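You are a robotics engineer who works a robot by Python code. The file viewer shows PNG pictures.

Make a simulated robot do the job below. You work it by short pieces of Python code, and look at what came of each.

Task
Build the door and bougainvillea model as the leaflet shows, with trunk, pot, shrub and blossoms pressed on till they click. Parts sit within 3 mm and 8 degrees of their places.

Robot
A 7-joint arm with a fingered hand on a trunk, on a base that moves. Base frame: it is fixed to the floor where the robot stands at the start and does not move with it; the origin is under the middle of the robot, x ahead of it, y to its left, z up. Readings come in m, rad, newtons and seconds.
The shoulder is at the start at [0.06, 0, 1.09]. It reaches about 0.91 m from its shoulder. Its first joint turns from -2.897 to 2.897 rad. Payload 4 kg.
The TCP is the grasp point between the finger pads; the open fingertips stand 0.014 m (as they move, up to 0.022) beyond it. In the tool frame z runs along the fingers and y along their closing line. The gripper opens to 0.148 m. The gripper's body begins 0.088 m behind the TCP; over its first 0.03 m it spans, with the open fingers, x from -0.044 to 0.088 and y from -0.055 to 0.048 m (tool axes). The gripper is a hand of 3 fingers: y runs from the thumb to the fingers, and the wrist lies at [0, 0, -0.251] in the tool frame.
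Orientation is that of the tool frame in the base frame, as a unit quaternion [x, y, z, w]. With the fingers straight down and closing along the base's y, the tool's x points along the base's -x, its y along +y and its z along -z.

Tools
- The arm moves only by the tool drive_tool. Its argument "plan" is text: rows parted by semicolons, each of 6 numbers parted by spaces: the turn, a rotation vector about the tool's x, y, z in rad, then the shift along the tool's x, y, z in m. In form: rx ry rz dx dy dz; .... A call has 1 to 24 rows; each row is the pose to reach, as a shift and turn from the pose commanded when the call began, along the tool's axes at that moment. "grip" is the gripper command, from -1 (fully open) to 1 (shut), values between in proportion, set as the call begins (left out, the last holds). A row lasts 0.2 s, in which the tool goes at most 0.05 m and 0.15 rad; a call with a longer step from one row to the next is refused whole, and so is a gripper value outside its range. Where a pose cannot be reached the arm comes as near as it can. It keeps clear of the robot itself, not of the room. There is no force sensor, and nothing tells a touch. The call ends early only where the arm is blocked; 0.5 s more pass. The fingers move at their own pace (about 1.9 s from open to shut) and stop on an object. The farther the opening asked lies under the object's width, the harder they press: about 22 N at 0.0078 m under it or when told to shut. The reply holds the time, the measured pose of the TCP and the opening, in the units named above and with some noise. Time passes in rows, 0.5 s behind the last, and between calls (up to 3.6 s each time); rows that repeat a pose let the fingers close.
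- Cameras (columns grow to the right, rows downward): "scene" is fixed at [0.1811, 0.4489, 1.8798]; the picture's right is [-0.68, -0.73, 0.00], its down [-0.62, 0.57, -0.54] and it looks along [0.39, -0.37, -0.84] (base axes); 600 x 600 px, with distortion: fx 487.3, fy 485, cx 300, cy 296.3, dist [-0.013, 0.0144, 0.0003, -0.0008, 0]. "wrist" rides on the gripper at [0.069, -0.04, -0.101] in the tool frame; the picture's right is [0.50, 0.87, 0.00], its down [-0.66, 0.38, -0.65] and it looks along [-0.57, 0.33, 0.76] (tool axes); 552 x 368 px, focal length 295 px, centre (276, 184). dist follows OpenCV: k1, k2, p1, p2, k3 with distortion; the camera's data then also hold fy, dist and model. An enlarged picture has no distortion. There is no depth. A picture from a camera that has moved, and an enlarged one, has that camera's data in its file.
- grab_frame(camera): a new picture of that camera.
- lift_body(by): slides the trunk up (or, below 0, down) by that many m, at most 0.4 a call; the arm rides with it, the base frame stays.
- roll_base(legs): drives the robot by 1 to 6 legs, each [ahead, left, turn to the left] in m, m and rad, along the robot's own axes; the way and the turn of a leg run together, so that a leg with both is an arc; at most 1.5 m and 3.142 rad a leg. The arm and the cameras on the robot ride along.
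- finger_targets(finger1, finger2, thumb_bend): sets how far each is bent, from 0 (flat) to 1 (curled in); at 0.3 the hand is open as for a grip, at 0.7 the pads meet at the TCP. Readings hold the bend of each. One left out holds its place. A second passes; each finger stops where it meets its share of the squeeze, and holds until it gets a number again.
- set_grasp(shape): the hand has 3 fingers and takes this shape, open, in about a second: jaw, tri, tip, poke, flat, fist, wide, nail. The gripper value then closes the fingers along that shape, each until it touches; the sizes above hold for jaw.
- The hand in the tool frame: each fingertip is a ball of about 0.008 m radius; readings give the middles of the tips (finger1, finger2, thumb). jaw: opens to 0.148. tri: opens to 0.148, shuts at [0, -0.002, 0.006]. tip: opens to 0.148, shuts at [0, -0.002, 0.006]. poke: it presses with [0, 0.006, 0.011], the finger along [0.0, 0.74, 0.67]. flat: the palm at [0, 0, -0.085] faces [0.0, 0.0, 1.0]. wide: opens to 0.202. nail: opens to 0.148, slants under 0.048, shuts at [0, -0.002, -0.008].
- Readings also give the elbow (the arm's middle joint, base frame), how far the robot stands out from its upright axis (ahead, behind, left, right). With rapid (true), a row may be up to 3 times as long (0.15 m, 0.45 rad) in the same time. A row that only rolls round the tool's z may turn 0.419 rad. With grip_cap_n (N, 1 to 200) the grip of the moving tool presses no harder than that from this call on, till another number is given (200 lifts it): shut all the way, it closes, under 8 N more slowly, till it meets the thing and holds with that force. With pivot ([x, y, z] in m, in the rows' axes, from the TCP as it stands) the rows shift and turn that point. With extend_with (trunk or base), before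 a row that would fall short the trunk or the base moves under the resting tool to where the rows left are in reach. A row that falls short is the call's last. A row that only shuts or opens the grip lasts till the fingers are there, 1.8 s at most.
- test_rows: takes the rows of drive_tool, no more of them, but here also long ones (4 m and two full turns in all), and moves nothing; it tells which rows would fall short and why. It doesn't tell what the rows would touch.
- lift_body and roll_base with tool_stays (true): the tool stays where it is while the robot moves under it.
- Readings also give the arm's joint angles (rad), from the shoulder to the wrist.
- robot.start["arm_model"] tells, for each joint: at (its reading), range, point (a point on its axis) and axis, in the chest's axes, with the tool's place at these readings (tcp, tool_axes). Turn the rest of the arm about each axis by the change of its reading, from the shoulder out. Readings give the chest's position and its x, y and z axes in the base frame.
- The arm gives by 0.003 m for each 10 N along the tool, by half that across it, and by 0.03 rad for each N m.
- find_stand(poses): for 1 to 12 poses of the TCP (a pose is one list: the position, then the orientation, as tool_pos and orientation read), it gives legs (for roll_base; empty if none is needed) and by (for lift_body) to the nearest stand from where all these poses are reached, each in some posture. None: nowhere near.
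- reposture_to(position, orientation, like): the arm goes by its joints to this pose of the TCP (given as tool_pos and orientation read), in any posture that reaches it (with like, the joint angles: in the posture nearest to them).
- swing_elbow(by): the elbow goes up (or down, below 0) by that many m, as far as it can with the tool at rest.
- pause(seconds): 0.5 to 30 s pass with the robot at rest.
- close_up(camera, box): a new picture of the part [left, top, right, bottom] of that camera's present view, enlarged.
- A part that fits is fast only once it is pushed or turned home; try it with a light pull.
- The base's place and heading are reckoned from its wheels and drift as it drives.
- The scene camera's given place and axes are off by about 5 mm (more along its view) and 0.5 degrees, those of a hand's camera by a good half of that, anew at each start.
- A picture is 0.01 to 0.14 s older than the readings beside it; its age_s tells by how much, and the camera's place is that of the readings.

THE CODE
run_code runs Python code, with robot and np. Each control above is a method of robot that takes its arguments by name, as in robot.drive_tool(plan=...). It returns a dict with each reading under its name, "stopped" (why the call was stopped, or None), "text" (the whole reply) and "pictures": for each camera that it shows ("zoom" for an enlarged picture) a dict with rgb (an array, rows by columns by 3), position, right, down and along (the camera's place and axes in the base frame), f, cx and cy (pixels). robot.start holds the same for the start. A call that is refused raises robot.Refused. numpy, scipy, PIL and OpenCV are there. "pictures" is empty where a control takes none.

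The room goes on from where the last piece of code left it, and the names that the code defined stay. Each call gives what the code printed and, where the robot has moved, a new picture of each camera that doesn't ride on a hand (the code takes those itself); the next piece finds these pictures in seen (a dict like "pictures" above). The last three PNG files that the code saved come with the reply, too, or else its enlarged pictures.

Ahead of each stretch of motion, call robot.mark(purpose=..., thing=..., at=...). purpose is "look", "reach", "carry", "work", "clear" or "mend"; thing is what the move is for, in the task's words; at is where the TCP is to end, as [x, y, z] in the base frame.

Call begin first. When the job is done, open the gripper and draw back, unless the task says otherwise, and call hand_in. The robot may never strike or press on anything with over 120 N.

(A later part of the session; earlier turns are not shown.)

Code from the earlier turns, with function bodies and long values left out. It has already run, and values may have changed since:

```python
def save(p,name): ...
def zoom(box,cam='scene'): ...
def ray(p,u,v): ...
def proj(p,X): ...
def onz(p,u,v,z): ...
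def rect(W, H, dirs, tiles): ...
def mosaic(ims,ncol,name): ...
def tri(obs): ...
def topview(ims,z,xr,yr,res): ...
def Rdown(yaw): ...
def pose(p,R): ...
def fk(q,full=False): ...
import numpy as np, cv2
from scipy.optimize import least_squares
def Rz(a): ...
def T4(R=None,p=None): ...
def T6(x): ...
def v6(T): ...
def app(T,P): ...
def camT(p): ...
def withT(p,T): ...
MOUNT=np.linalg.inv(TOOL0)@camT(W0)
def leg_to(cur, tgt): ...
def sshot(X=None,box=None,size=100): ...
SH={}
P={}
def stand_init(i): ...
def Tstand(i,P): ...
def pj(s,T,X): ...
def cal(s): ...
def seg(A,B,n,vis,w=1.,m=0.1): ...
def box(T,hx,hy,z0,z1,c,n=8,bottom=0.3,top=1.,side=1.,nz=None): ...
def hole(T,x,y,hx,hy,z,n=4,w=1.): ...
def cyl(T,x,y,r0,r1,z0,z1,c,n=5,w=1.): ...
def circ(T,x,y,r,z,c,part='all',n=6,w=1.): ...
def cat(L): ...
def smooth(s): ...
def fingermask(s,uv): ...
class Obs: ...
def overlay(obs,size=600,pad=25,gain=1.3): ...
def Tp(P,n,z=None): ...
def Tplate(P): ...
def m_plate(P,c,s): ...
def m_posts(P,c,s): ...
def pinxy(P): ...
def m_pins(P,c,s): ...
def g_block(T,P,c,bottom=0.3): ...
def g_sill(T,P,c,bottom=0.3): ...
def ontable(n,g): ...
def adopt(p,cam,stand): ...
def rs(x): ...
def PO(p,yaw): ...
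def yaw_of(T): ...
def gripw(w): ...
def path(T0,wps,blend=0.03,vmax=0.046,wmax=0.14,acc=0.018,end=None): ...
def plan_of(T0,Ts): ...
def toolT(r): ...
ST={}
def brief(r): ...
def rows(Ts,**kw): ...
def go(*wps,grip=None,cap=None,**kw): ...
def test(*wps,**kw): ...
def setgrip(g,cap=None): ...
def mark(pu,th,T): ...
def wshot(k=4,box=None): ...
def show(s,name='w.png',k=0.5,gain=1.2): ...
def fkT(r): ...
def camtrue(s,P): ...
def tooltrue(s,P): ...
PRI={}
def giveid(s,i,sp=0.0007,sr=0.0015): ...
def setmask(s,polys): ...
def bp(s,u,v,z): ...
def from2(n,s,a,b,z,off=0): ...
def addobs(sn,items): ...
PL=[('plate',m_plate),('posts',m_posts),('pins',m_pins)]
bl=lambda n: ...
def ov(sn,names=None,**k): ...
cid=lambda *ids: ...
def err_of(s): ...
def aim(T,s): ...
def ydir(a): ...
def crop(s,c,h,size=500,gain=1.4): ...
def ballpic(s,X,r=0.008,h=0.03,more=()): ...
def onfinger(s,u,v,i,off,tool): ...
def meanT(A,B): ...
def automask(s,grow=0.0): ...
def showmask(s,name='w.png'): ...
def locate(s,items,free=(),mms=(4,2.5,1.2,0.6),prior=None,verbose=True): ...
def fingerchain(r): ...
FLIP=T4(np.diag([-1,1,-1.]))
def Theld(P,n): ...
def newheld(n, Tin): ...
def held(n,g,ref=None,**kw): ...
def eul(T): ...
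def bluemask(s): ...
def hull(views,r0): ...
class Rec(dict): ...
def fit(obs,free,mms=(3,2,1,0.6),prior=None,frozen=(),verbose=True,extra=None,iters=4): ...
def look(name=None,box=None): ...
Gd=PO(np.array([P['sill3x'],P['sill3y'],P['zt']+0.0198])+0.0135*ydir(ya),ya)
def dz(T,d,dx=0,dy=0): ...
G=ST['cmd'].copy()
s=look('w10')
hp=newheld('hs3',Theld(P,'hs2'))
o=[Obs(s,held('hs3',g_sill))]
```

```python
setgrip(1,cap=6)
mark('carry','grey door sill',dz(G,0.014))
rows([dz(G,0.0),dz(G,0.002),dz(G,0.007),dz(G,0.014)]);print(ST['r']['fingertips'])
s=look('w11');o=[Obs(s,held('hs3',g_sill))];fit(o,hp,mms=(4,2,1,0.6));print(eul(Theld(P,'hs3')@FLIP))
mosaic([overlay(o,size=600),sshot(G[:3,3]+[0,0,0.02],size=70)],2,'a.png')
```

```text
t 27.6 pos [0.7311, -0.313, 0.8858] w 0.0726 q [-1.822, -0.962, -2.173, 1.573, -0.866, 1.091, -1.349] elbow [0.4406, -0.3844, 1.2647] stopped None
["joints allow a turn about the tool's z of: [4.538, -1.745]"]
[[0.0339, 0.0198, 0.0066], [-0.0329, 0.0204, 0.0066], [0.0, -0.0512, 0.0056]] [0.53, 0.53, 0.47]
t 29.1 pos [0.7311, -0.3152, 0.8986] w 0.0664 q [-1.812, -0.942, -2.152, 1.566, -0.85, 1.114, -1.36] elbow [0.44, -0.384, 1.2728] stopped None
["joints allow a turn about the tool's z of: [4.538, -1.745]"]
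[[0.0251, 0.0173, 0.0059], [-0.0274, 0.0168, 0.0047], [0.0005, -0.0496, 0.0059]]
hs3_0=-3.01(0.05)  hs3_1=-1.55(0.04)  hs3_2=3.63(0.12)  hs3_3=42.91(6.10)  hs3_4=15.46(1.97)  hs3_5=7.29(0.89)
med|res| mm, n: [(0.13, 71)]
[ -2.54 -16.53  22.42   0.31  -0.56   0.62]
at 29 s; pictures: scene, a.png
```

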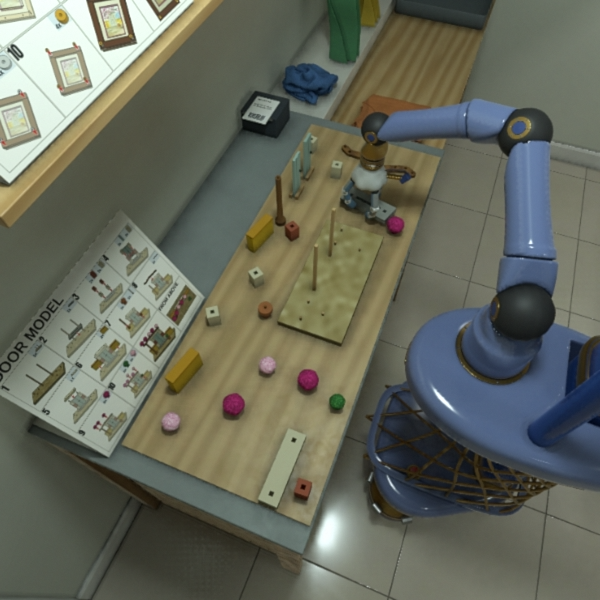

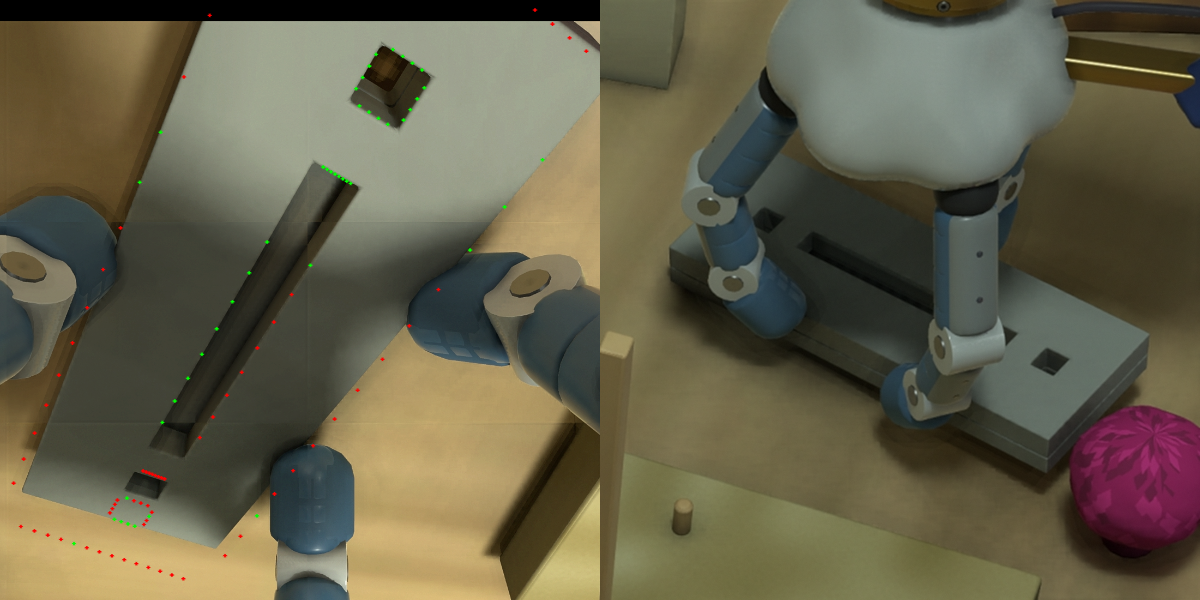

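```python
q=sshot(G[:3,3]+[0,0,0.02],size=70);SH['s11']=q
show(s,k=0.5)
def pnp(n,clicks,sd=0.05):
    hp=['%s_%d'%(n,k) for k in range(6)]
    def rs(x):
        Q=dict(P);Q.update(zip(hp,x));return np.concatenate([(pj(sh,camtrue(sh,Q),app(tooltrue(ref,Q)@Theld(Q,n),np.array(X)))-uv) for sh,ref,X,uv in clicks]+[x/sd*0.3])
    so=least_squares(rs,np.array([P[k] for k in hp]));P.update(zip(hp,so.x));print('pnp',np.abs(so.fun).max())
locate(s,[PL[0],PL[2]],mms=(2,1))
h=P['sh']
pnp('hs3',[(q,s,(P['pd'],0,h),(168,220)),(q,s,(-P['pd'],0,h),(450,360)),(q,s,(-P['shx'],P['shy'],h),(448,438)),(q,s,(-P['shx'],-P['shy'],h),(548,333)),(q,s,(P['shx'],P['shy'],h),(70,248))]+[(s,s,(-P['pd'],0,h),pj(s,camtrue(s,P),app(tooltrue(s,P)@Theld(P,'hs3'),np.array([-P['pd'],0,h]))))])
o=[Obs(s,held('hs3',g_sill)),Obs(q,held('hs3',g_sill,ref=s))];fit(o[:1],hp,mms=(3,2,1,0.6));print(eul(Theld(P,'hs3')@FLIP))
Tw=tooltrue(s,P)@Theld(P,'hs3');print([(app(Tw,np.array([a*P['shx'],b*P['shy'],0]))[2]-P['zt']).round(4) for a in(-1,1) for b in(-1,1)])
mosaic([overlay(o[:1],size=600),overlay(o[1:],size=600)],2,'a.png')
```

```text
cw11_0=-0.94(0.20)  cw11_1=1.20(0.28)  cw11_2=0.93(0.39)  cw11_3=-5.61(1.27)  cw11_4=-4.57(1.53)  cw11_5=-3.28(1.21)
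med|res| mm, n: [(0.25, 30), (0.03, 5)]
pnp 1.66469628350319
hs3_0=-2.43(0.03)  hs3_1=-0.84(0.02)  hs3_2=7.52(0.07)  hs3_3=80.44(1.98)  hs3_4=120.38(0.80)  hs3_5=-17.05(0.42)
med|res| mm, n: [(0.03, 96)]
[ -0.36 -16.53  25.61   2.46   5.47  -0.68]
[np.float64(0.0153), np.float64(0.0134), np.float64(0.0011), np.float64(-0.0007)]
at 29 s; pictures: w.png, a.png
```

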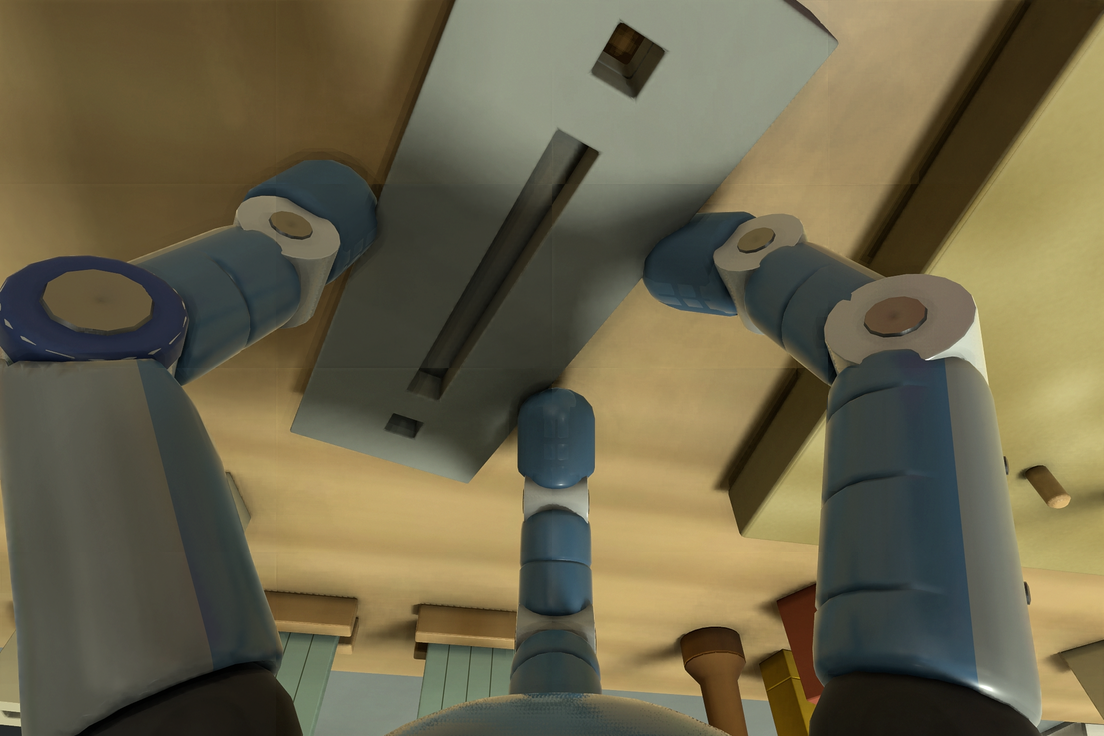

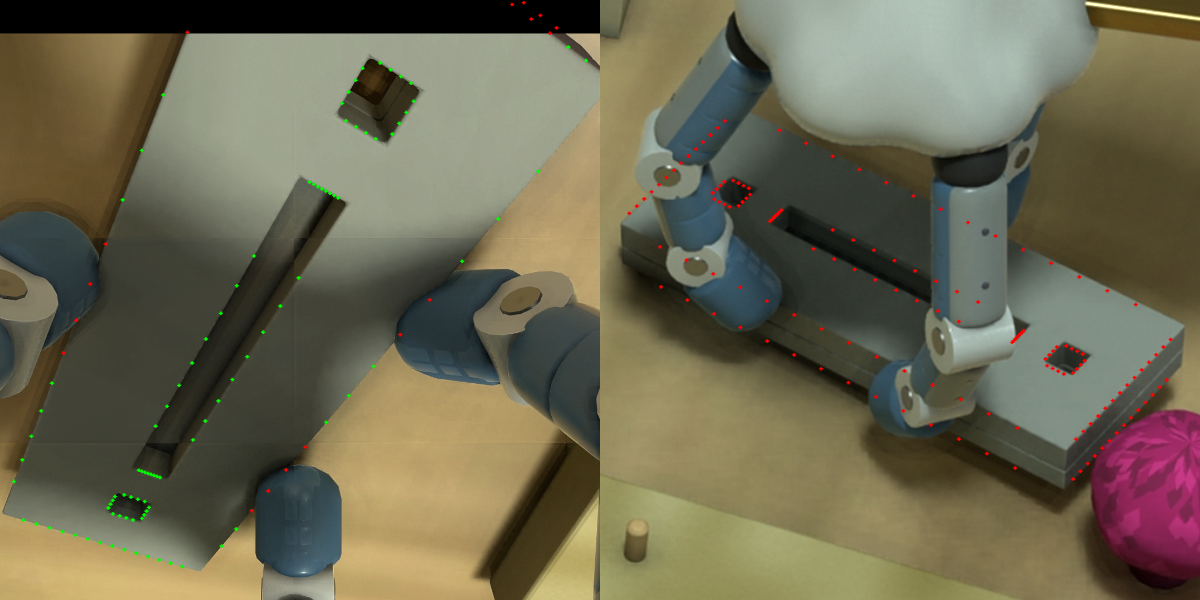

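```python
mark('mend','grey door sill',G)
rows([dz(G,0.009),dz(G,0.006)])
rows([dz(G,0.006),dz(G,0.006),dz(G,0.003),dz(G,0.0)],grip=gripw(0.094));print(ST['r']['fingertips'])
s=look('w12');hp=newheld('hs4',Theld(P,'hs2'));o=[Obs(s,held('hs4',g_sill))];fit(o,hp,mms=(5,3,2,1,0.6));print(eul(Theld(P,'hs4')@FLIP))
mosaic([overlay(o,size=600),sshot(G[:3,3]+[0,0,0.02],size=70)],2,'a.png')
```

```text
t 29.8 pos [0.7314, -0.3135, 0.8935] w 0.0667 q [-1.815, -0.955, -2.159, 1.569, -0.859, 1.103, -1.354] elbow [0.4381, -0.3833, 1.2691] stopped None
["joints allow a turn about the tool's z of: [4.538, -1.745]"]
t 31.6 pos [0.7308, -0.3139, 0.8844] w 0.095 q [-1.819, -0.965, -2.168, 1.574, -0.871, 1.091, -1.346] elbow [0.442, -0.3829, 1.2627] stopped None
["joints allow a turn about the tool's z of: [4.538, -1.745]"]
[[0.0482, 0.028, 0.0059], [-0.0476, 0.028, 0.0059], [0.0008, -0.055, 0.0064]]
hs4_0=-2.00(0.03)  hs4_1=-0.77(0.02)  hs4_2=0.81(0.06)  hs4_3=42.57(1.94)  hs4_4=22.11(0.80)  hs4_5=-21.29(0.40)
med|res| mm, n: [(0.04, 104)]
[ -1.82 -15.75  19.61   0.27  -0.15  -1.  ]
at 32 s; pictures: scene, a.png
```

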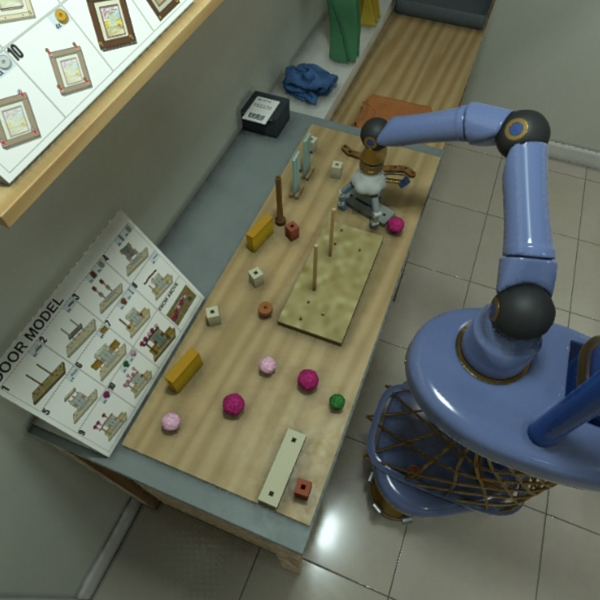

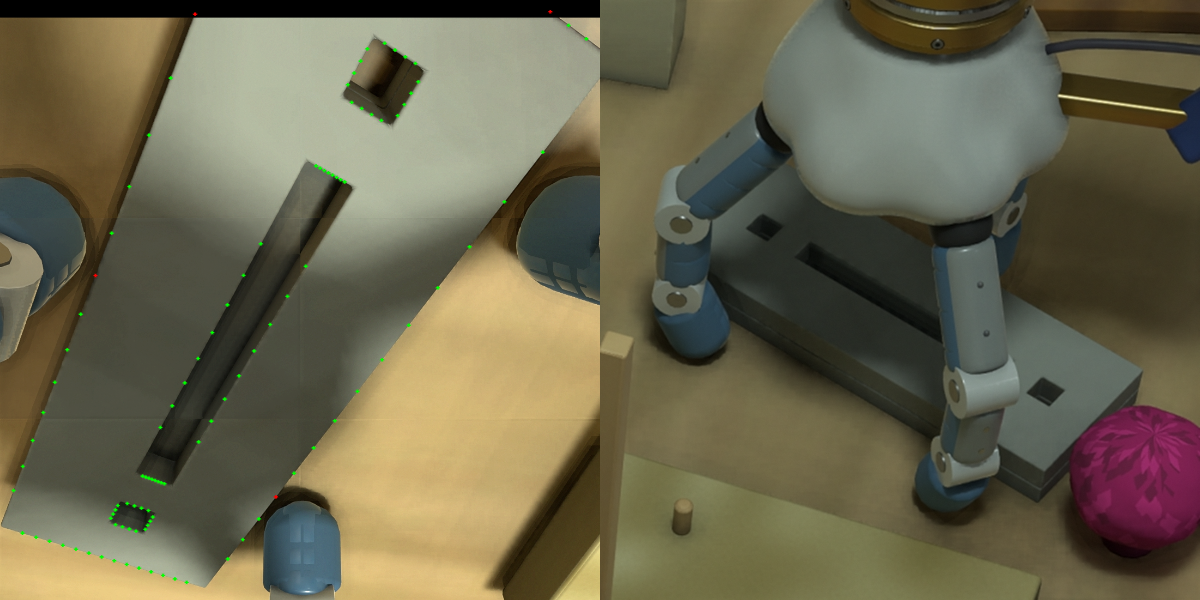

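```python
G=G@T6(np.array([-0.0018,-0.0038,0.0003,0,0,np.radians(-1.0)]))
mark('mend','grey door sill',G)
rows([G])
setgrip(1,cap=10)
for i in range(3):
    r=robot.pause(seconds=0.7);ST['r']=r;print(r['t'],r['fingertips'],r['width'],r['tool_pos'])
s=look('w13');o=[Obs(s,held('hs4',g_sill))];fit(o,hp,mms=(5,3,2,1,0.6));print(eul(Theld(P,'hs4')@FLIP))
mosaic([overlay(o,size=600),sshot(G[:3,3]+[0,0,0.02],size=70)],2,'a.png')
```

```text
t 32.3 pos [0.7347, -0.3171, 0.8854] w 0.095 q [-1.82, -0.976, -2.166, 1.555, -0.874, 1.101, -1.37] elbow [0.4452, -0.3904, 1.2636] stopped None
["joints allow a turn about the tool's z of: [4.538, -1.745]"]
t 33.8 pos [0.7335, -0.3153, 0.8857] w 0.0752 q [-1.82, -0.972, -2.166, 1.557, -0.873, 1.101, -1.368] elbow [0.4436, -0.3844, 1.2644] stopped None
["joints allow a turn about the tool's z of: [4.538, -1.745]"]
[[0.0387, 0.0216, 0.0058], [-0.0356, 0.0216, 0.0065], [-0.0001, -0.049, 0.0062]] [0.5, 0.52, 0.48]
34.5 [[0.0292, 0.0201, 0.0051], [-0.0274, 0.0189, 0.0049], [0.0, -0.0468, 0.0065]] 0.0679 [0.7334, -0.3156, 0.8854]
35.2 [[0.0307, 0.0198, 0.0051], [-0.0274, 0.0191, 0.0045], [0.0, -0.0481, 0.0062]] 0.0677 [0.7334, -0.3155, 0.8856]
35.9 [[0.03, 0.0189, 0.0053], [-0.0264, 0.0183, 0.0054], [0.0002, -0.0494, 0.006]] 0.0677 [0.7334, -0.3155, 0.8857]
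hs4_0=0.58(0.03)  hs4_1=-0.27(0.02)  hs4_2=1.34(0.07)  hs4_3=40.42(2.01)  hs4_4=22.03(0.92)  hs4_5=6.23(0.43)
med|res| mm, n: [(0.04, 96)]
[  1.16 -15.21  20.16   0.17  -0.18   0.57]
at 36 s; pictures: scene, a.png
```

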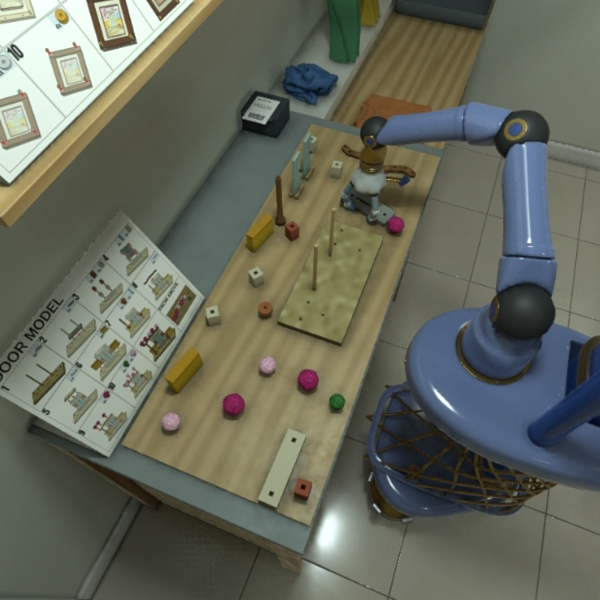

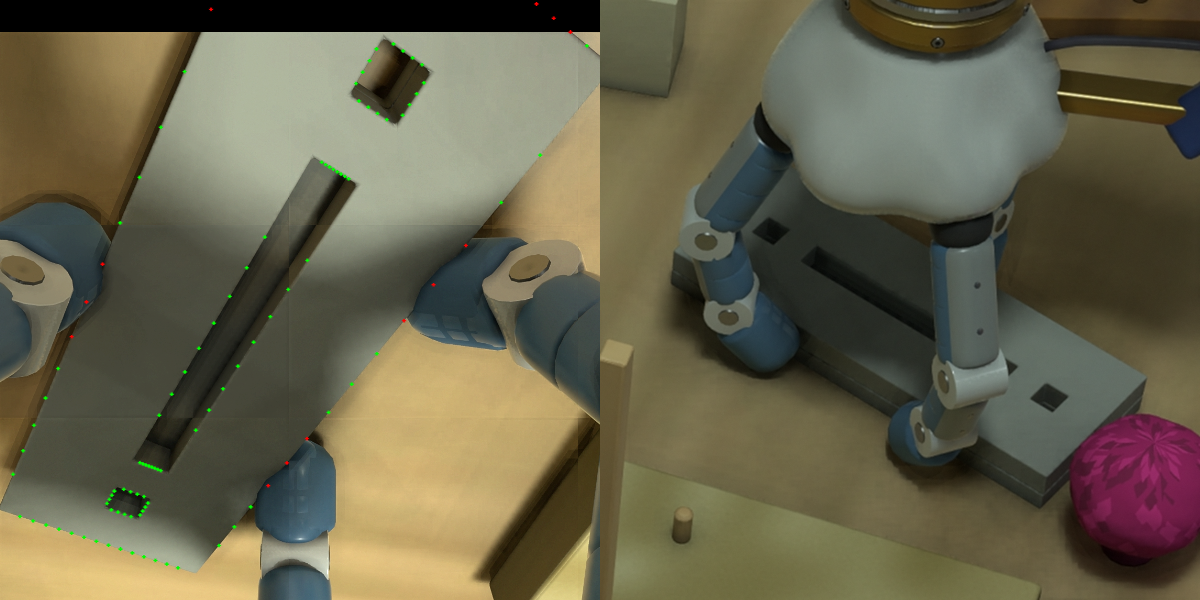

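```python
mark('carry','grey door sill',dz(G,0.015))
rows([dz(G,0.002),dz(G,0.007),dz(G,0.015,0.003)]);print(ST['r']['fingertips'])
s=look('w14');o=[Obs(s,held('hs4',g_sill))];fit(o,hp,mms=(5,3,2,1,0.6));print(eul(Theld(P,'hs4')@FLIP))
mosaic([overlay(o,size=600),sshot(G[:3,3]+[0,0,0.02],size=70)],2,'a.png')
```

```text
t 37.0 pos [0.7378, -0.3153, 0.8992] w 0.0683 q [-1.82, -0.962, -2.149, 1.534, -0.859, 1.133, -1.381] elbow [0.4421, -0.3853, 1.2641] stopped None
["joints allow a turn about the tool's z of: [4.538, -1.745]"]
[[0.03, 0.0189, 0.0053], [-0.0269, 0.0165, 0.0051], [0.0002, -0.0494, 0.006]]
hs4_0=0.87(0.03)  hs4_1=-0.76(0.02)  hs4_2=1.37(0.07)  hs4_3=29.97(2.06)  hs4_4=19.25(0.92)  hs4_5=-0.47(0.42)
med|res| mm, n: [(0.03, 96)]
[  1.3  -15.5   20.36  -0.44  -0.34   0.19]
at 37 s; pictures: scene, a.png
```

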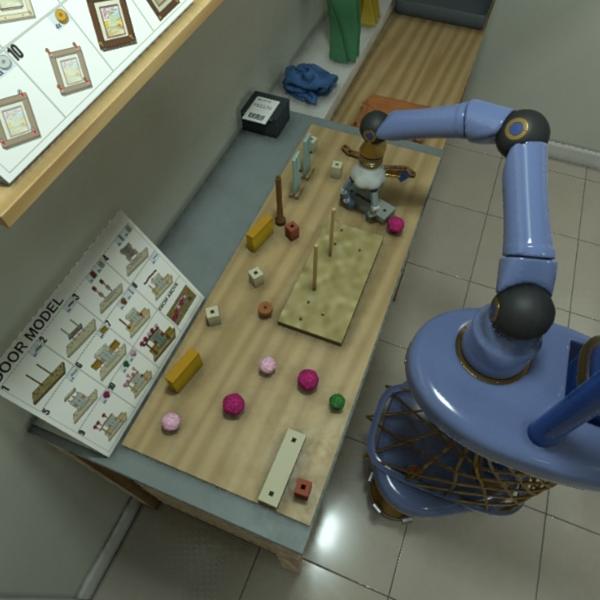

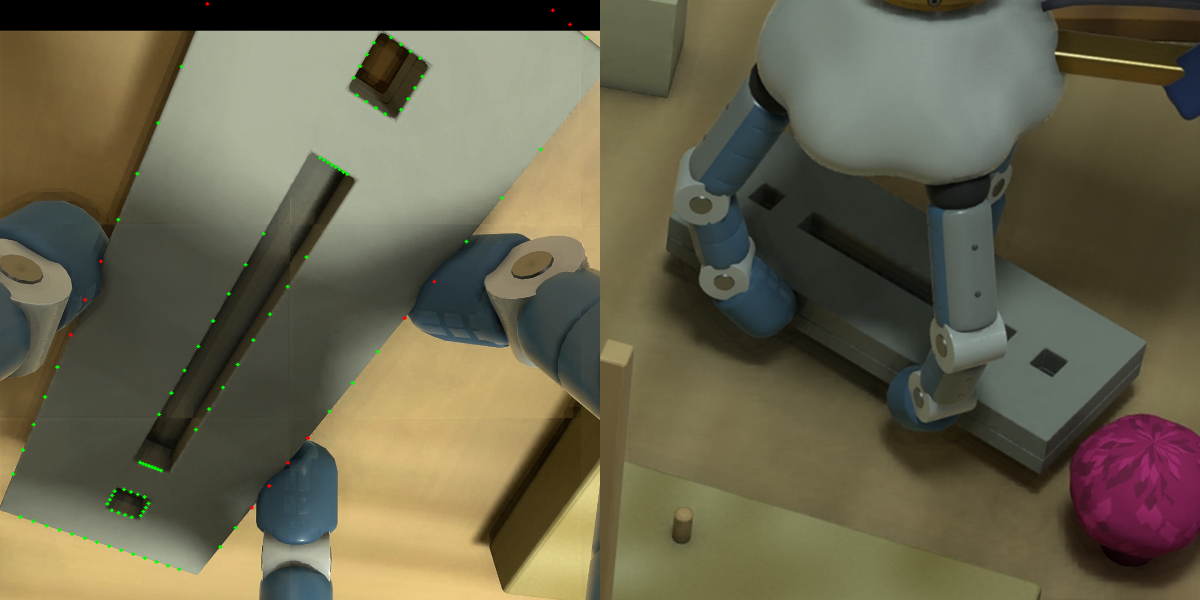

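```python
Tg=Tplate(P)@T4(None,[0,0,P['ph']+0.012])
Gt=Tg@np.linalg.inv(Theld(P,'hs4'))
c=aim(Gt,SH['w6']);a=dz(ST['cmd'],0.045,0.008);b=PO([0.715,-0.25,1.105],np.radians(72))
mark('carry','grey door sill',c)
go(a,b,dz(c,0.012),c,blend=0.04,acc=0.012,vmax=0.04,wmax=0.12,end=0.006);print(ST['r']['fingertips'])
s=look('w15');o=[Obs(s,held('hs4',g_sill))];fit(o,hp,mms=(3,2,1,0.6));print(eul(Theld(P,'hs4')@FLIP))
q=SH['s15']=sshot(Tg[:3,3]-[0,0,0.02],size=100);show(s);save(q,'a.png')
```

```text
t 40.7 pos [0.6667, -0.0685, 1.0933] w 0.0683 q [-2.227, -0.438, -2.161, 1.569, -0.363, 1.346, 0.113] elbow [0.3925, -0.2247, 1.3873] stopped None
["joints allow a turn about the tool's z of: [2.967, -3.665]"]
[[0.03, 0.0189, 0.0053], [-0.0269, 0.0165, 0.0051], [0.0002, -0.0494, 0.006]]
hs4_0=0.88(0.03)  hs4_1=-0.86(0.02)  hs4_2=1.38(0.07)  hs4_3=27.16(2.06)  hs4_4=16.89(0.87)  hs4_5=-1.07(0.41)
med|res| mm, n: [(0.03, 96)]
[  1.26 -15.54  20.41  -0.6   -0.47   0.16]
at 41 s; pictures: scene, w.png, a.png
```

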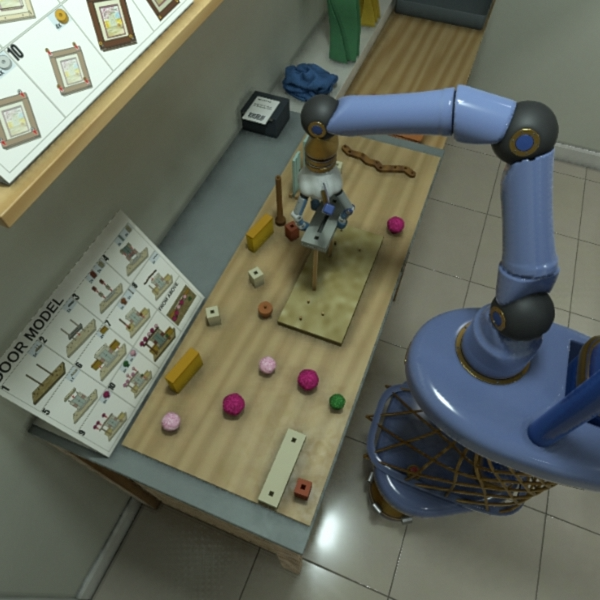

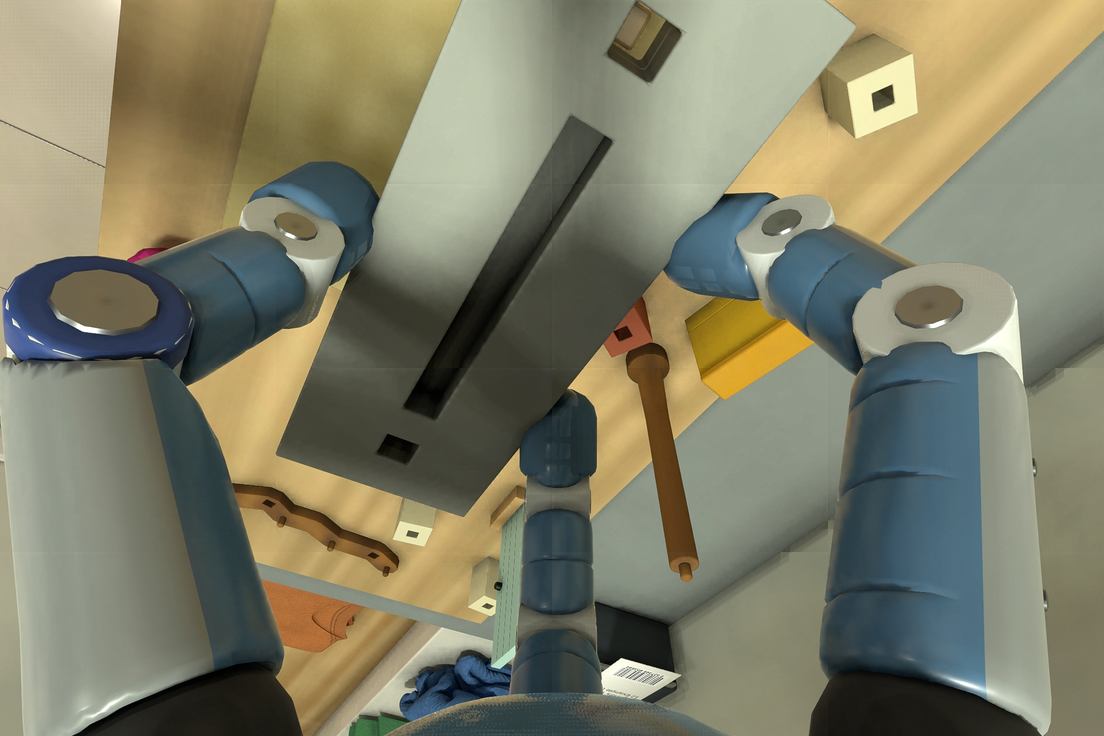

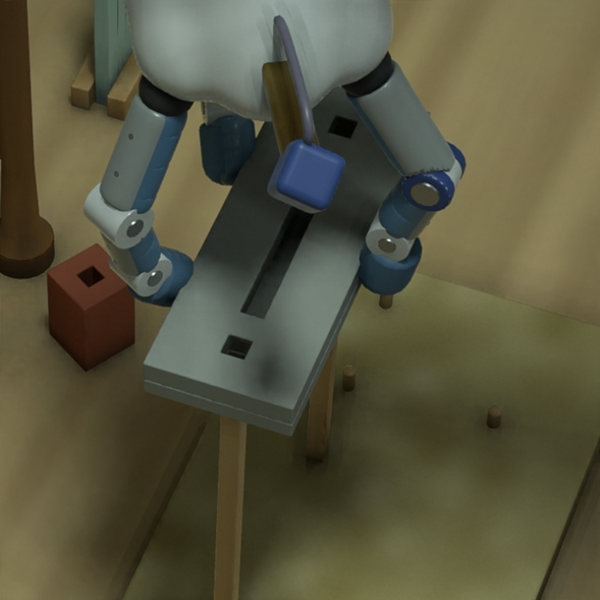

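```python
src5=r'''
def boxpts(T,hx,hy,z0,z1): return app(T,np.array([[a*hx,b*hy,z] for a in(-1,1) for b in(-1,1) for z in(z0,z1)]))
def cylpts(T,r,z0,z1,r1=None):
    a=np.linspace(0,2*np.pi,20);r1=r if r1 is None else r1
    return app(T,np.vstack([np.stack([q*np.cos(a),q*np.sin(a),0*a+z],1) for q,z in((r,z0),(r1,z1))]))
def sphpts(X,r):
    g=np.random.RandomState(0).randn(150,3);return np.asarray(X)+r*g/np.linalg.norm(g,axis=1)[:,None]
def handpts(s):
    T=tooltrue(s,P);out=[cylpts(T,0.05,-0.15,-0.083),cylpts(T,0.04,-0.29,-0.15)]
    out.append(np.vstack([sphpts(app(T,np.array([0.075,-0.043,-0.108])),0.018),sphpts(app(T,np.array([0.03,-0.017,-0.13])),0.012)]))
    for tip in s['tips']:
        r=np.hypot(*tip[:2]);er=np.r_[tip[:2]/r,0];ch=fingerchain(r)
        for A,B in zip(ch[:-1],ch[1:]): out.append(np.vstack([sphpts(app(T,er*c[0]+[0,0,c[1]]),c[2]+0.001) for c in(A,B)]))
    return out
def occluded(s,clouds,grow=4):
    # a copy of the shot whose mask also hides these convex point clouds
    t=dict(s);smooth(s);t['sm']=s['sm'];H,W=s['rgb'].shape[:2];k=0.5 if W>1200 else 1
    m=s['mask'].copy() if 'mask' in s else np.zeros((int(H*k),int(W*k)),np.uint8);T=camtrue(s,P);m2=np.zeros_like(m)
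    for X in clouds:
        X=X[(X-T[:3,3])@T[:3,2]>0.005]
        if len(X)>2: cv2.fillConvexPoly(m2,cv2.convexHull(np.clip(pj(s,T,X)*k,-9000,9000).astype(np.int32)),1)
    t['mask']=m|cv2.dilate(m2,np.ones((2*grow+1,)*2,np.uint8));return t
'''
exec(src5)
s=SH['w15'];q=SH['s15']
cl=[boxpts(tooltrue(s,P)@Theld(P,'hs4'),P['shx'],P['shy'],0,P['sh'])]
so=occluded(s,cl,8);qh=occluded(q,handpts(s));qs=occluded(q,handpts(s)+cl)
o=[Obs(so,m_plate),Obs(so,bl('cA')[1]),Obs(so,bl('cC')[1]),Obs(so,bl('rA')[1]),Obs(s,held('hs4',g_sill)),Obs(qh,held('hs4',g_sill,ref=s,bottom=1.)),Obs(qs,m_posts),Obs(qs,m_plate),Obs(qs,m_pins)]
fit(o[:4],cid('w15'),mms=(4,2.5,1.2,0.6),prior=PRI)
print('wrist only',eul(np.linalg.inv(Tplate(P))@tooltrue(s,P)@Theld(P,'hs4')))
fit(o,cid('w15')+hp,mms=(1.2,0.6),prior=PRI)
print('both',eul(np.linalg.inv(Tplate(P))@tooltrue(s,P)@Theld(P,'hs4')),P['ph'],eul(err_of(s)))
op=Obs(s,m_posts)
Xp=app(Tplate(P),np.array([-P['pd'],0,P['ph']]));im,m=crop(s,pj(s,camtrue(s,P),Xp)+[20,50],130,600)
cv2.polylines(im,[np.round(m(pj(s,camtrue(s,P),app(Tplate(P),np.array([[-P['pd']+a*0.004,b*0.004,P['ph']] for a,b in[(1,1),(1,-1),(-1,-1),(-1,1)]]))))).astype(np.int32)],True,(255,0,0),1)
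mosaic([overlay(o[:5]),overlay(o[5:7]),im],3,'m.png')
```

```text
cw15_0=0.83(0.08)  cw15_1=0.87(0.20)  cw15_2=0.08(0.08)  cw15_3=2.12(0.85)  cw15_4=-0.29(0.28)  cw15_5=0.38(0.21)
med|res| mm, n: [(0.09, 8), (0.05, 71), (0.1, 58), (0.07, 29)]
wrist only [ -1.42   0.1  186.77  -0.24  -0.09   0.2 ]
cw15_0=0.79(0.04)  cw15_1=0.57(0.04)  cw15_2=0.13(0.05)  cw15_3=0.84(0.20)  cw15_4=-0.18(0.16)  cw15_5=0.21(0.13)  hs4_0=0.88(0.03)  hs4_1=-0.86(0.02)  hs4_2=1.40(0.06)  hs4_3=26.84(1.82)  hs4_4=16.64(0.76)  hs4_5=-1.00(0.40)
med|res| mm, n: [(0.09, 8), (0.05, 71), (0.1, 58), (0.07, 29), (0.03, 96), (0.06, 75), (0.14, 49), (0.23, 37), (0.42, 25)]
both [ -1.37  -0.17 186.68  -0.15  -0.09   0.21] 0.17489443038969177 [-0.48  0.65  0.06  0.15 -0.18 -0.13]
at 41 s; pictures: m.png
```

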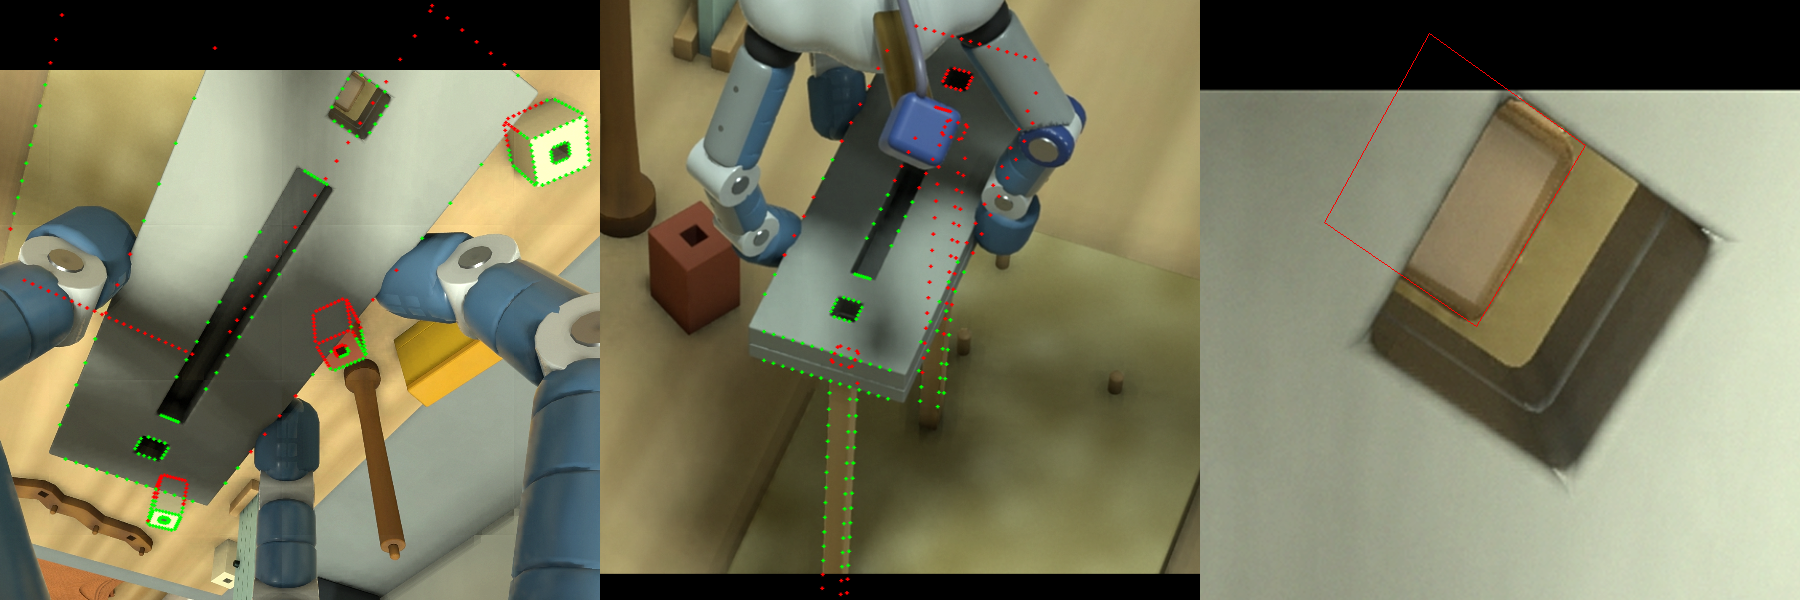

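```python
def platecheck(s=None,clouds=(),items=None,keep=False):
    cl=list(clouds)+(handpts(s) if s is not None else [])
    qs=[occluded(sshot(box=b),cl) for b in([300,195,400,295],[265,255,365,355])]
    o=[Obs(q,f) for q in qs for f in (items or (m_plate,m_posts,m_pins))];old=[P[k] for k in('plx','ply','pla')];T0=Tplate(P)
    fit(o,['plx','ply','pla'],mms=(2,1,0.6),verbose=False);print('plate shift (plate axes)',eul(np.linalg.inv(T0)@Tplate(P)),[round(float(np.median(np.abs(x.res(P)/x.ppm[x.ok]))),2) for x in o if x.ok.any()])
    if not keep: P.update(zip(('plx','ply','pla'),old))
    return o
oo=platecheck(s,cl)
mosaic([overlay(oo[:3]),overlay(oo[3:])],2,'m.png')
# camera housing corners from two scene views, in the tool frame
def toolray(q,ref,u,v):
    o,d=ray(cal(q),u,v);Ti=np.linalg.inv(tooltrue(ref,P));return app(Ti,o),Ti[:3,:3]@d
ims=[]
for q,ref in((SH['s15'],SH['w15']),(SH['s3n'],SH['w3'])):
    T=tooltrue(ref,P);c=pj(q,camtrue(q,P),app(T,np.array([0.065,-0.035,-0.11])));im,m=crop(q,c,130,700)
    Tc=T@MOUNT
    for Xs,col in((boxpts(Tc,0.011,0.011,-0.014,0.0),(255,0,0)),(boxpts(T@T4(None,[0.0573,-0.0155,0]),0.004,0.004,-0.15,-0.07),(0,255,0))):
        uv=np.round(m(pj(q,camtrue(q,P),Xs))).astype(int)
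        for i in range(8):
            for b in(1,2,4):
                if not i&b: cv2.line(im,tuple(uv[i].tolist()),tuple(uv[i|b].tolist()),col,1)
    ims.append(im)
mosaic(ims,2,'a.png');print(boxpts(MOUNT,0.011,0.011,-0.014,0.0))
```

```text
plate shift (plate axes) [-0.01 -0.01  0.    0.    0.   -0.02] [0.11, 0.11, 0.43, 0.14, 0.13, 0.17]
[[ 0.0788 -0.0582 -0.1043]
 [ 0.0709 -0.0536 -0.0937]
 [ 0.0644 -0.0499 -0.1187]
 [ 0.0565 -0.0453 -0.1081]
 [ 0.0898 -0.0392 -0.1043]
 [ 0.0819 -0.0346 -0.0937]
 [ 0.0754 -0.0308 -0.1187]
 [ 0.0675 -0.0262 -0.1081]]
at 41 s; pictures: m.png, a.png
```

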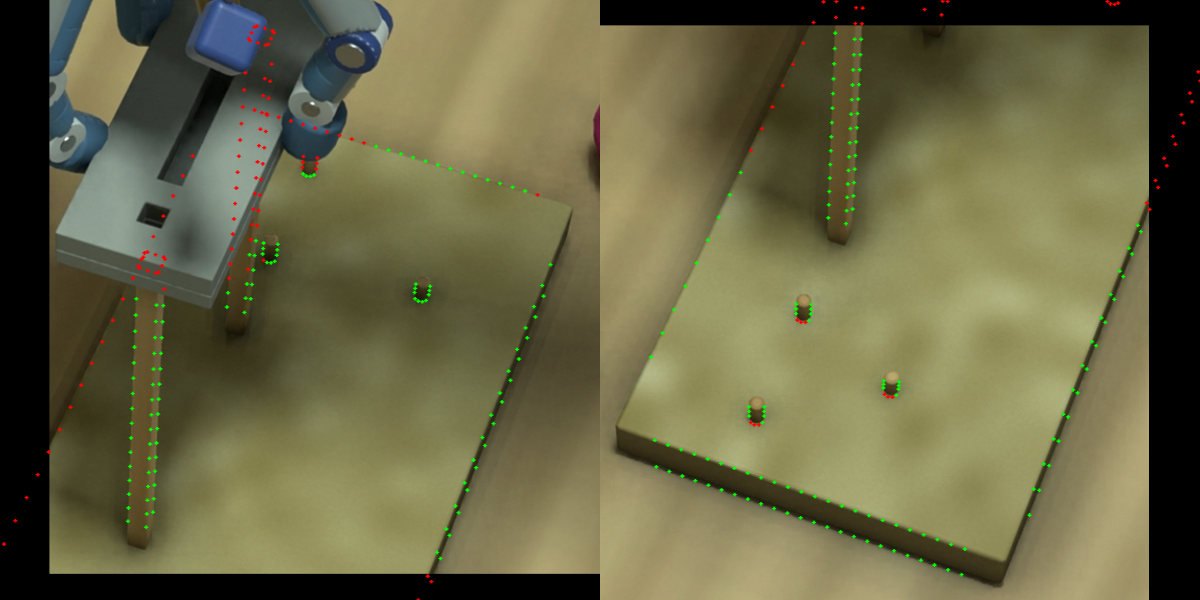

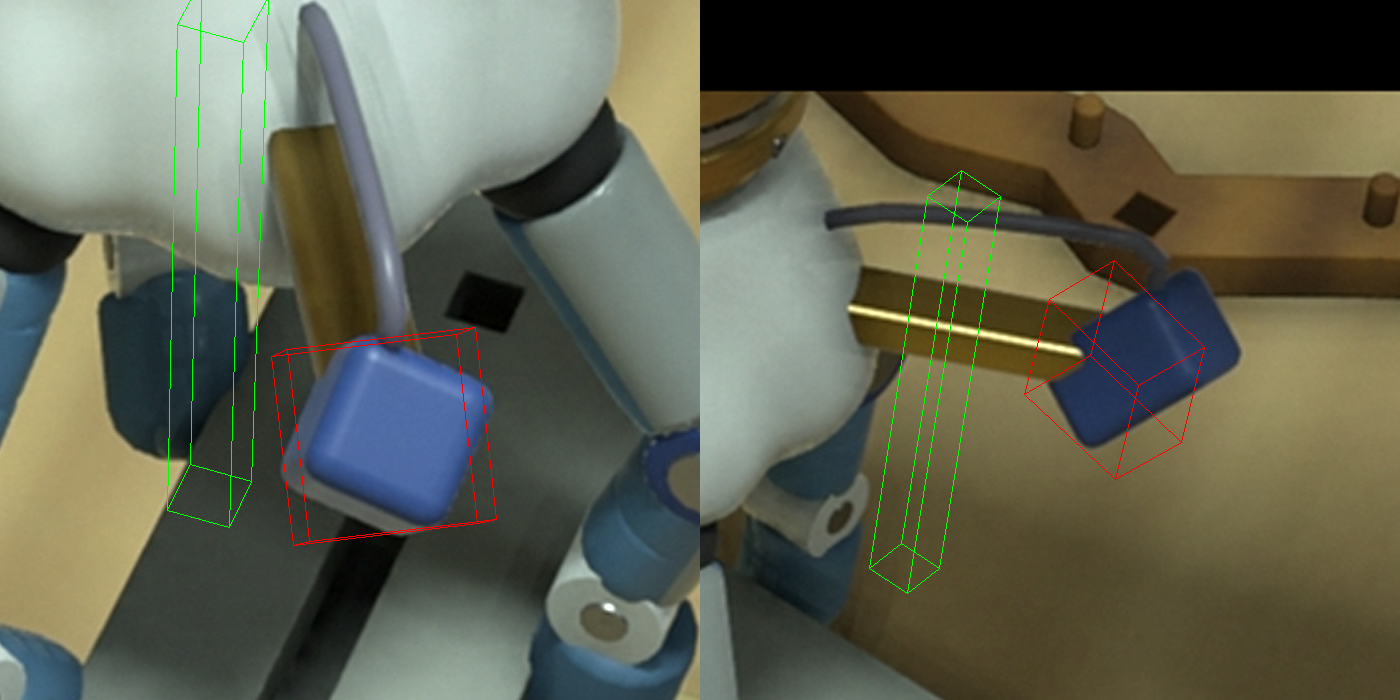

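```python
def corr(s,n,Tobj):
    # commanded pose that brings the held thing n to Tobj, from the state seen in shot s
    return Tobj@np.linalg.inv(Theld(P,n))@np.linalg.inv(err_of(s))
def meas_sill(name):
    s=look(name);Tw=tooltrue(s,P)@Theld(P,'hs4');q=SH['s'+name]=sshot(Tw[:3,3]-[0,0,0.02],size=100)
    cl=[boxpts(Tw,P['shx'],P['shy'],0,P['sh'])]
    so=occluded(s,cl,8);qh=occluded(q,handpts(s))
    o=[Obs(so,m_plate),Obs(so,bl('cA')[1]),Obs(so,bl('cC')[1]),Obs(so,bl('rA')[1]),Obs(s,held('hs4',g_sill)),Obs(qh,held('hs4',g_sill,ref=s,bottom=1.))]
    fit(o[4:5],hp,mms=(3,1.5,0.6),verbose=False)
    fit(o,cid(name)+hp,mms=(3,1.5,0.6),prior=PRI)
    print('in hand',eul(Theld(P,'hs4')@FLIP),'on plate',eul(np.linalg.inv(Tplate(P))@tooltrue(s,P)@Theld(P,'hs4')),'err',eul(err_of(s)))
    mosaic([overlay(o[:5]),overlay(o[5:])],2,'m.png');return s
c=corr(SH['w15'],'hs4',Tplate(P)@T4(None,[0,0,P['ph']+0.003]))
mark('carry','grey door sill',c)
rows([meanT(ST['cmd'],c),c,c])
s=meas_sill('w16')
```

```text
t 41.4 pos [0.6687, -0.0693, 1.0838] w 0.0683 q [-2.224, -0.447, -2.162, 1.585, -0.37, 1.325, 0.124] elbow [0.3938, -0.2316, 1.3857] stopped None
["joints allow a turn about the tool's z of: [2.967, -3.665]"]
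cw16_0=0.50(0.04)  cw16_1=-0.15(0.04)  cw16_2=-0.65(0.05)  cw16_3=0.31(0.20)  cw16_4=-1.86(0.16)  cw16_5=0.39(0.12)  hs4_0=0.86(0.03)  hs4_1=-0.85(0.02)  hs4_2=1.43(0.06)  hs4_3=26.68(1.82)  hs4_4=16.39(0.76)  hs4_5=-0.93(0.39)
med|res| mm, n: [(0.15, 8), (0.06, 76), (0.09, 62), (0.09, 38), (0.03, 96), (0.05, 76)]
in hand [  1.23 -15.53  20.46  -0.63  -0.5    0.17] on plate [  0.92  -0.06 178.35  -0.07  -0.12  -0.29] err [-1.42  0.59 -0.42  0.22 -0.28  0.16]
at 41 s; pictures: scene, m.png
```

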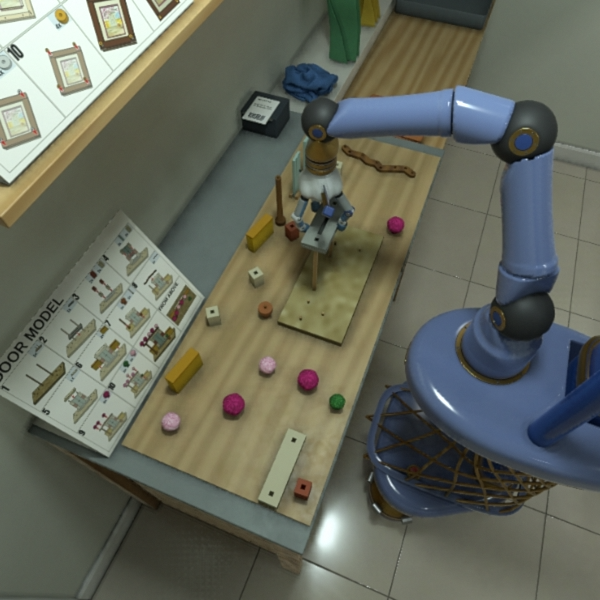

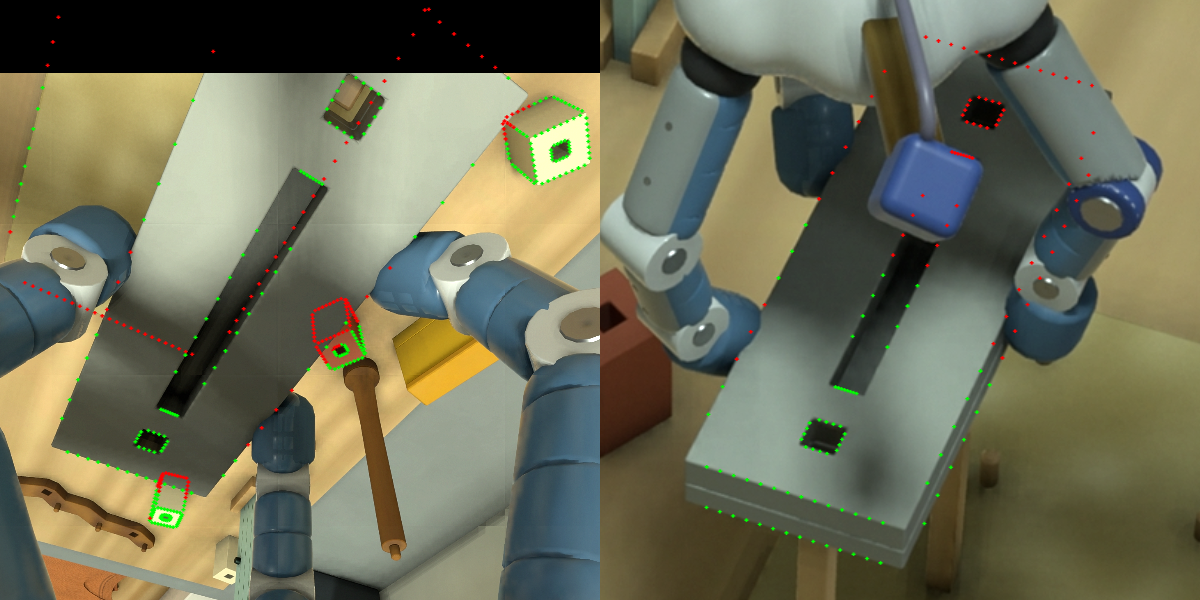

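```python
def poly(im,m,s,T,pts,col):
    cv2.polylines(im,[np.round(m(pj(s,camtrue(s,P),app(T,np.array(pts))))).astype(np.int32)],True,col,1)
sq=lambda x,y,h,z:[[x+a*h,y+b*h,z] for a,b in[(1,1),(1,-1),(-1,-1),(-1,1)]]
ims=[]
for nm in('w15','w16'):
    s=SH[nm];Tw=tooltrue(s,P)@Theld(P,'hs4');im,m=crop(s,pj(s,camtrue(s,P),app(Tw,np.array([-P['pd'],0,P['sh']]))),100,700,1.8)
    poly(im,m,s,Tw,sq(-P['pd'],0,0.0045,0),(0,255,255));poly(im,m,s,Tplate(P),sq(-P['pd'],0,0.004,P['ph']),(255,0,0));ims.append(im)
mosaic(ims,2,'m.png')
```

```text
at 41 s; pictures: m.png
```

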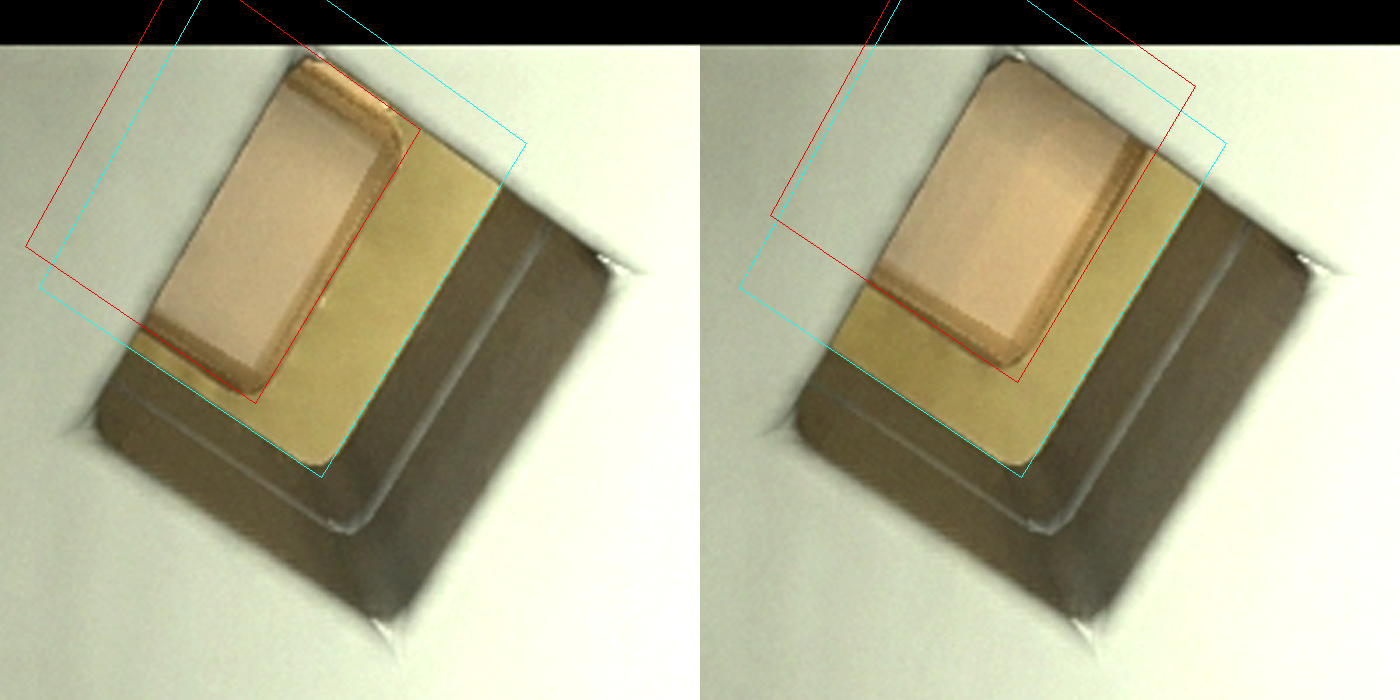

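```python
c=corr(SH['w16'],'hs4',Tplate(P)@T4(Rz(np.radians(-0.05)),[0.0002,0,P['ph']+0.002]))
print(eul(np.linalg.inv(ST['cmd'])@c))
rows([c,c])
s=meas_sill('w17')
for nm in ('w15','w16','w17'):
    s=SH[nm];Ti=np.linalg.inv(s['cmd']);print(nm,'true',eul(Ti@tooltrue(s,P)),'cam',eul(Ti@s['cam_tool']),'read',eul(Ti@s['read']))
```

```text
[ 0.72  0.05  1.44 -0.06  0.12 -0.24]
t 41.9 pos [0.6683, -0.07, 1.0826] w 0.0683 q [-2.215, -0.443, -2.157, 1.597, -0.368, 1.309, 0.112] elbow [0.3906, -0.2307, 1.3875] stopped None
["joints allow a turn about the tool's z of: [2.967, -3.665]"]
cw17_0=0.71(0.04)  cw17_1=0.32(0.04)  cw17_2=-0.31(0.05)  cw17_3=2.12(0.20)  cw17_4=-2.21(0.16)  cw17_5=2.20(0.12)  hs4_0=0.86(0.03)  hs4_1=-0.85(0.02)  hs4_2=1.45(0.06)  hs4_3=26.31(1.84)  hs4_4=15.93(0.76)  hs4_5=-0.79(0.39)
med|res| mm, n: [(0.11, 8), (0.05, 74), (0.1, 64), (0.05, 34), (0.04, 96), (0.06, 75)]
in hand [  1.23 -15.52  20.49  -0.65  -0.52   0.17] on plate [  0.69   0.36 176.67   0.43   0.02   0.23] err [-1.85  0.81 -0.35 -0.18 -0.24 -0.13]
w15 true [-0.48  0.65  0.06  0.15 -0.18 -0.13] cam [-0.88  1.25  0.87  0.1  -0.17 -0.14] read [-1.44 -0.42 -0.48  0.04 -0.17 -0.22]
w16 true [-1.42  0.59 -0.42  0.22 -0.28  0.16] cam [-2.74  0.25  0.18  0.2  -0.18  0.14] read [-1.57  0.95  0.25  0.09 -0.2   0.18]
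w17 true [-1.85  0.81 -0.35 -0.18 -0.24 -0.13] cam [-2.05  1.07 -0.13 -0.3  -0.12 -0.26] read [-2.77  0.23  0.01 -0.13 -0.14 -0.25]
at 42 s; pictures: scene, m.png
```

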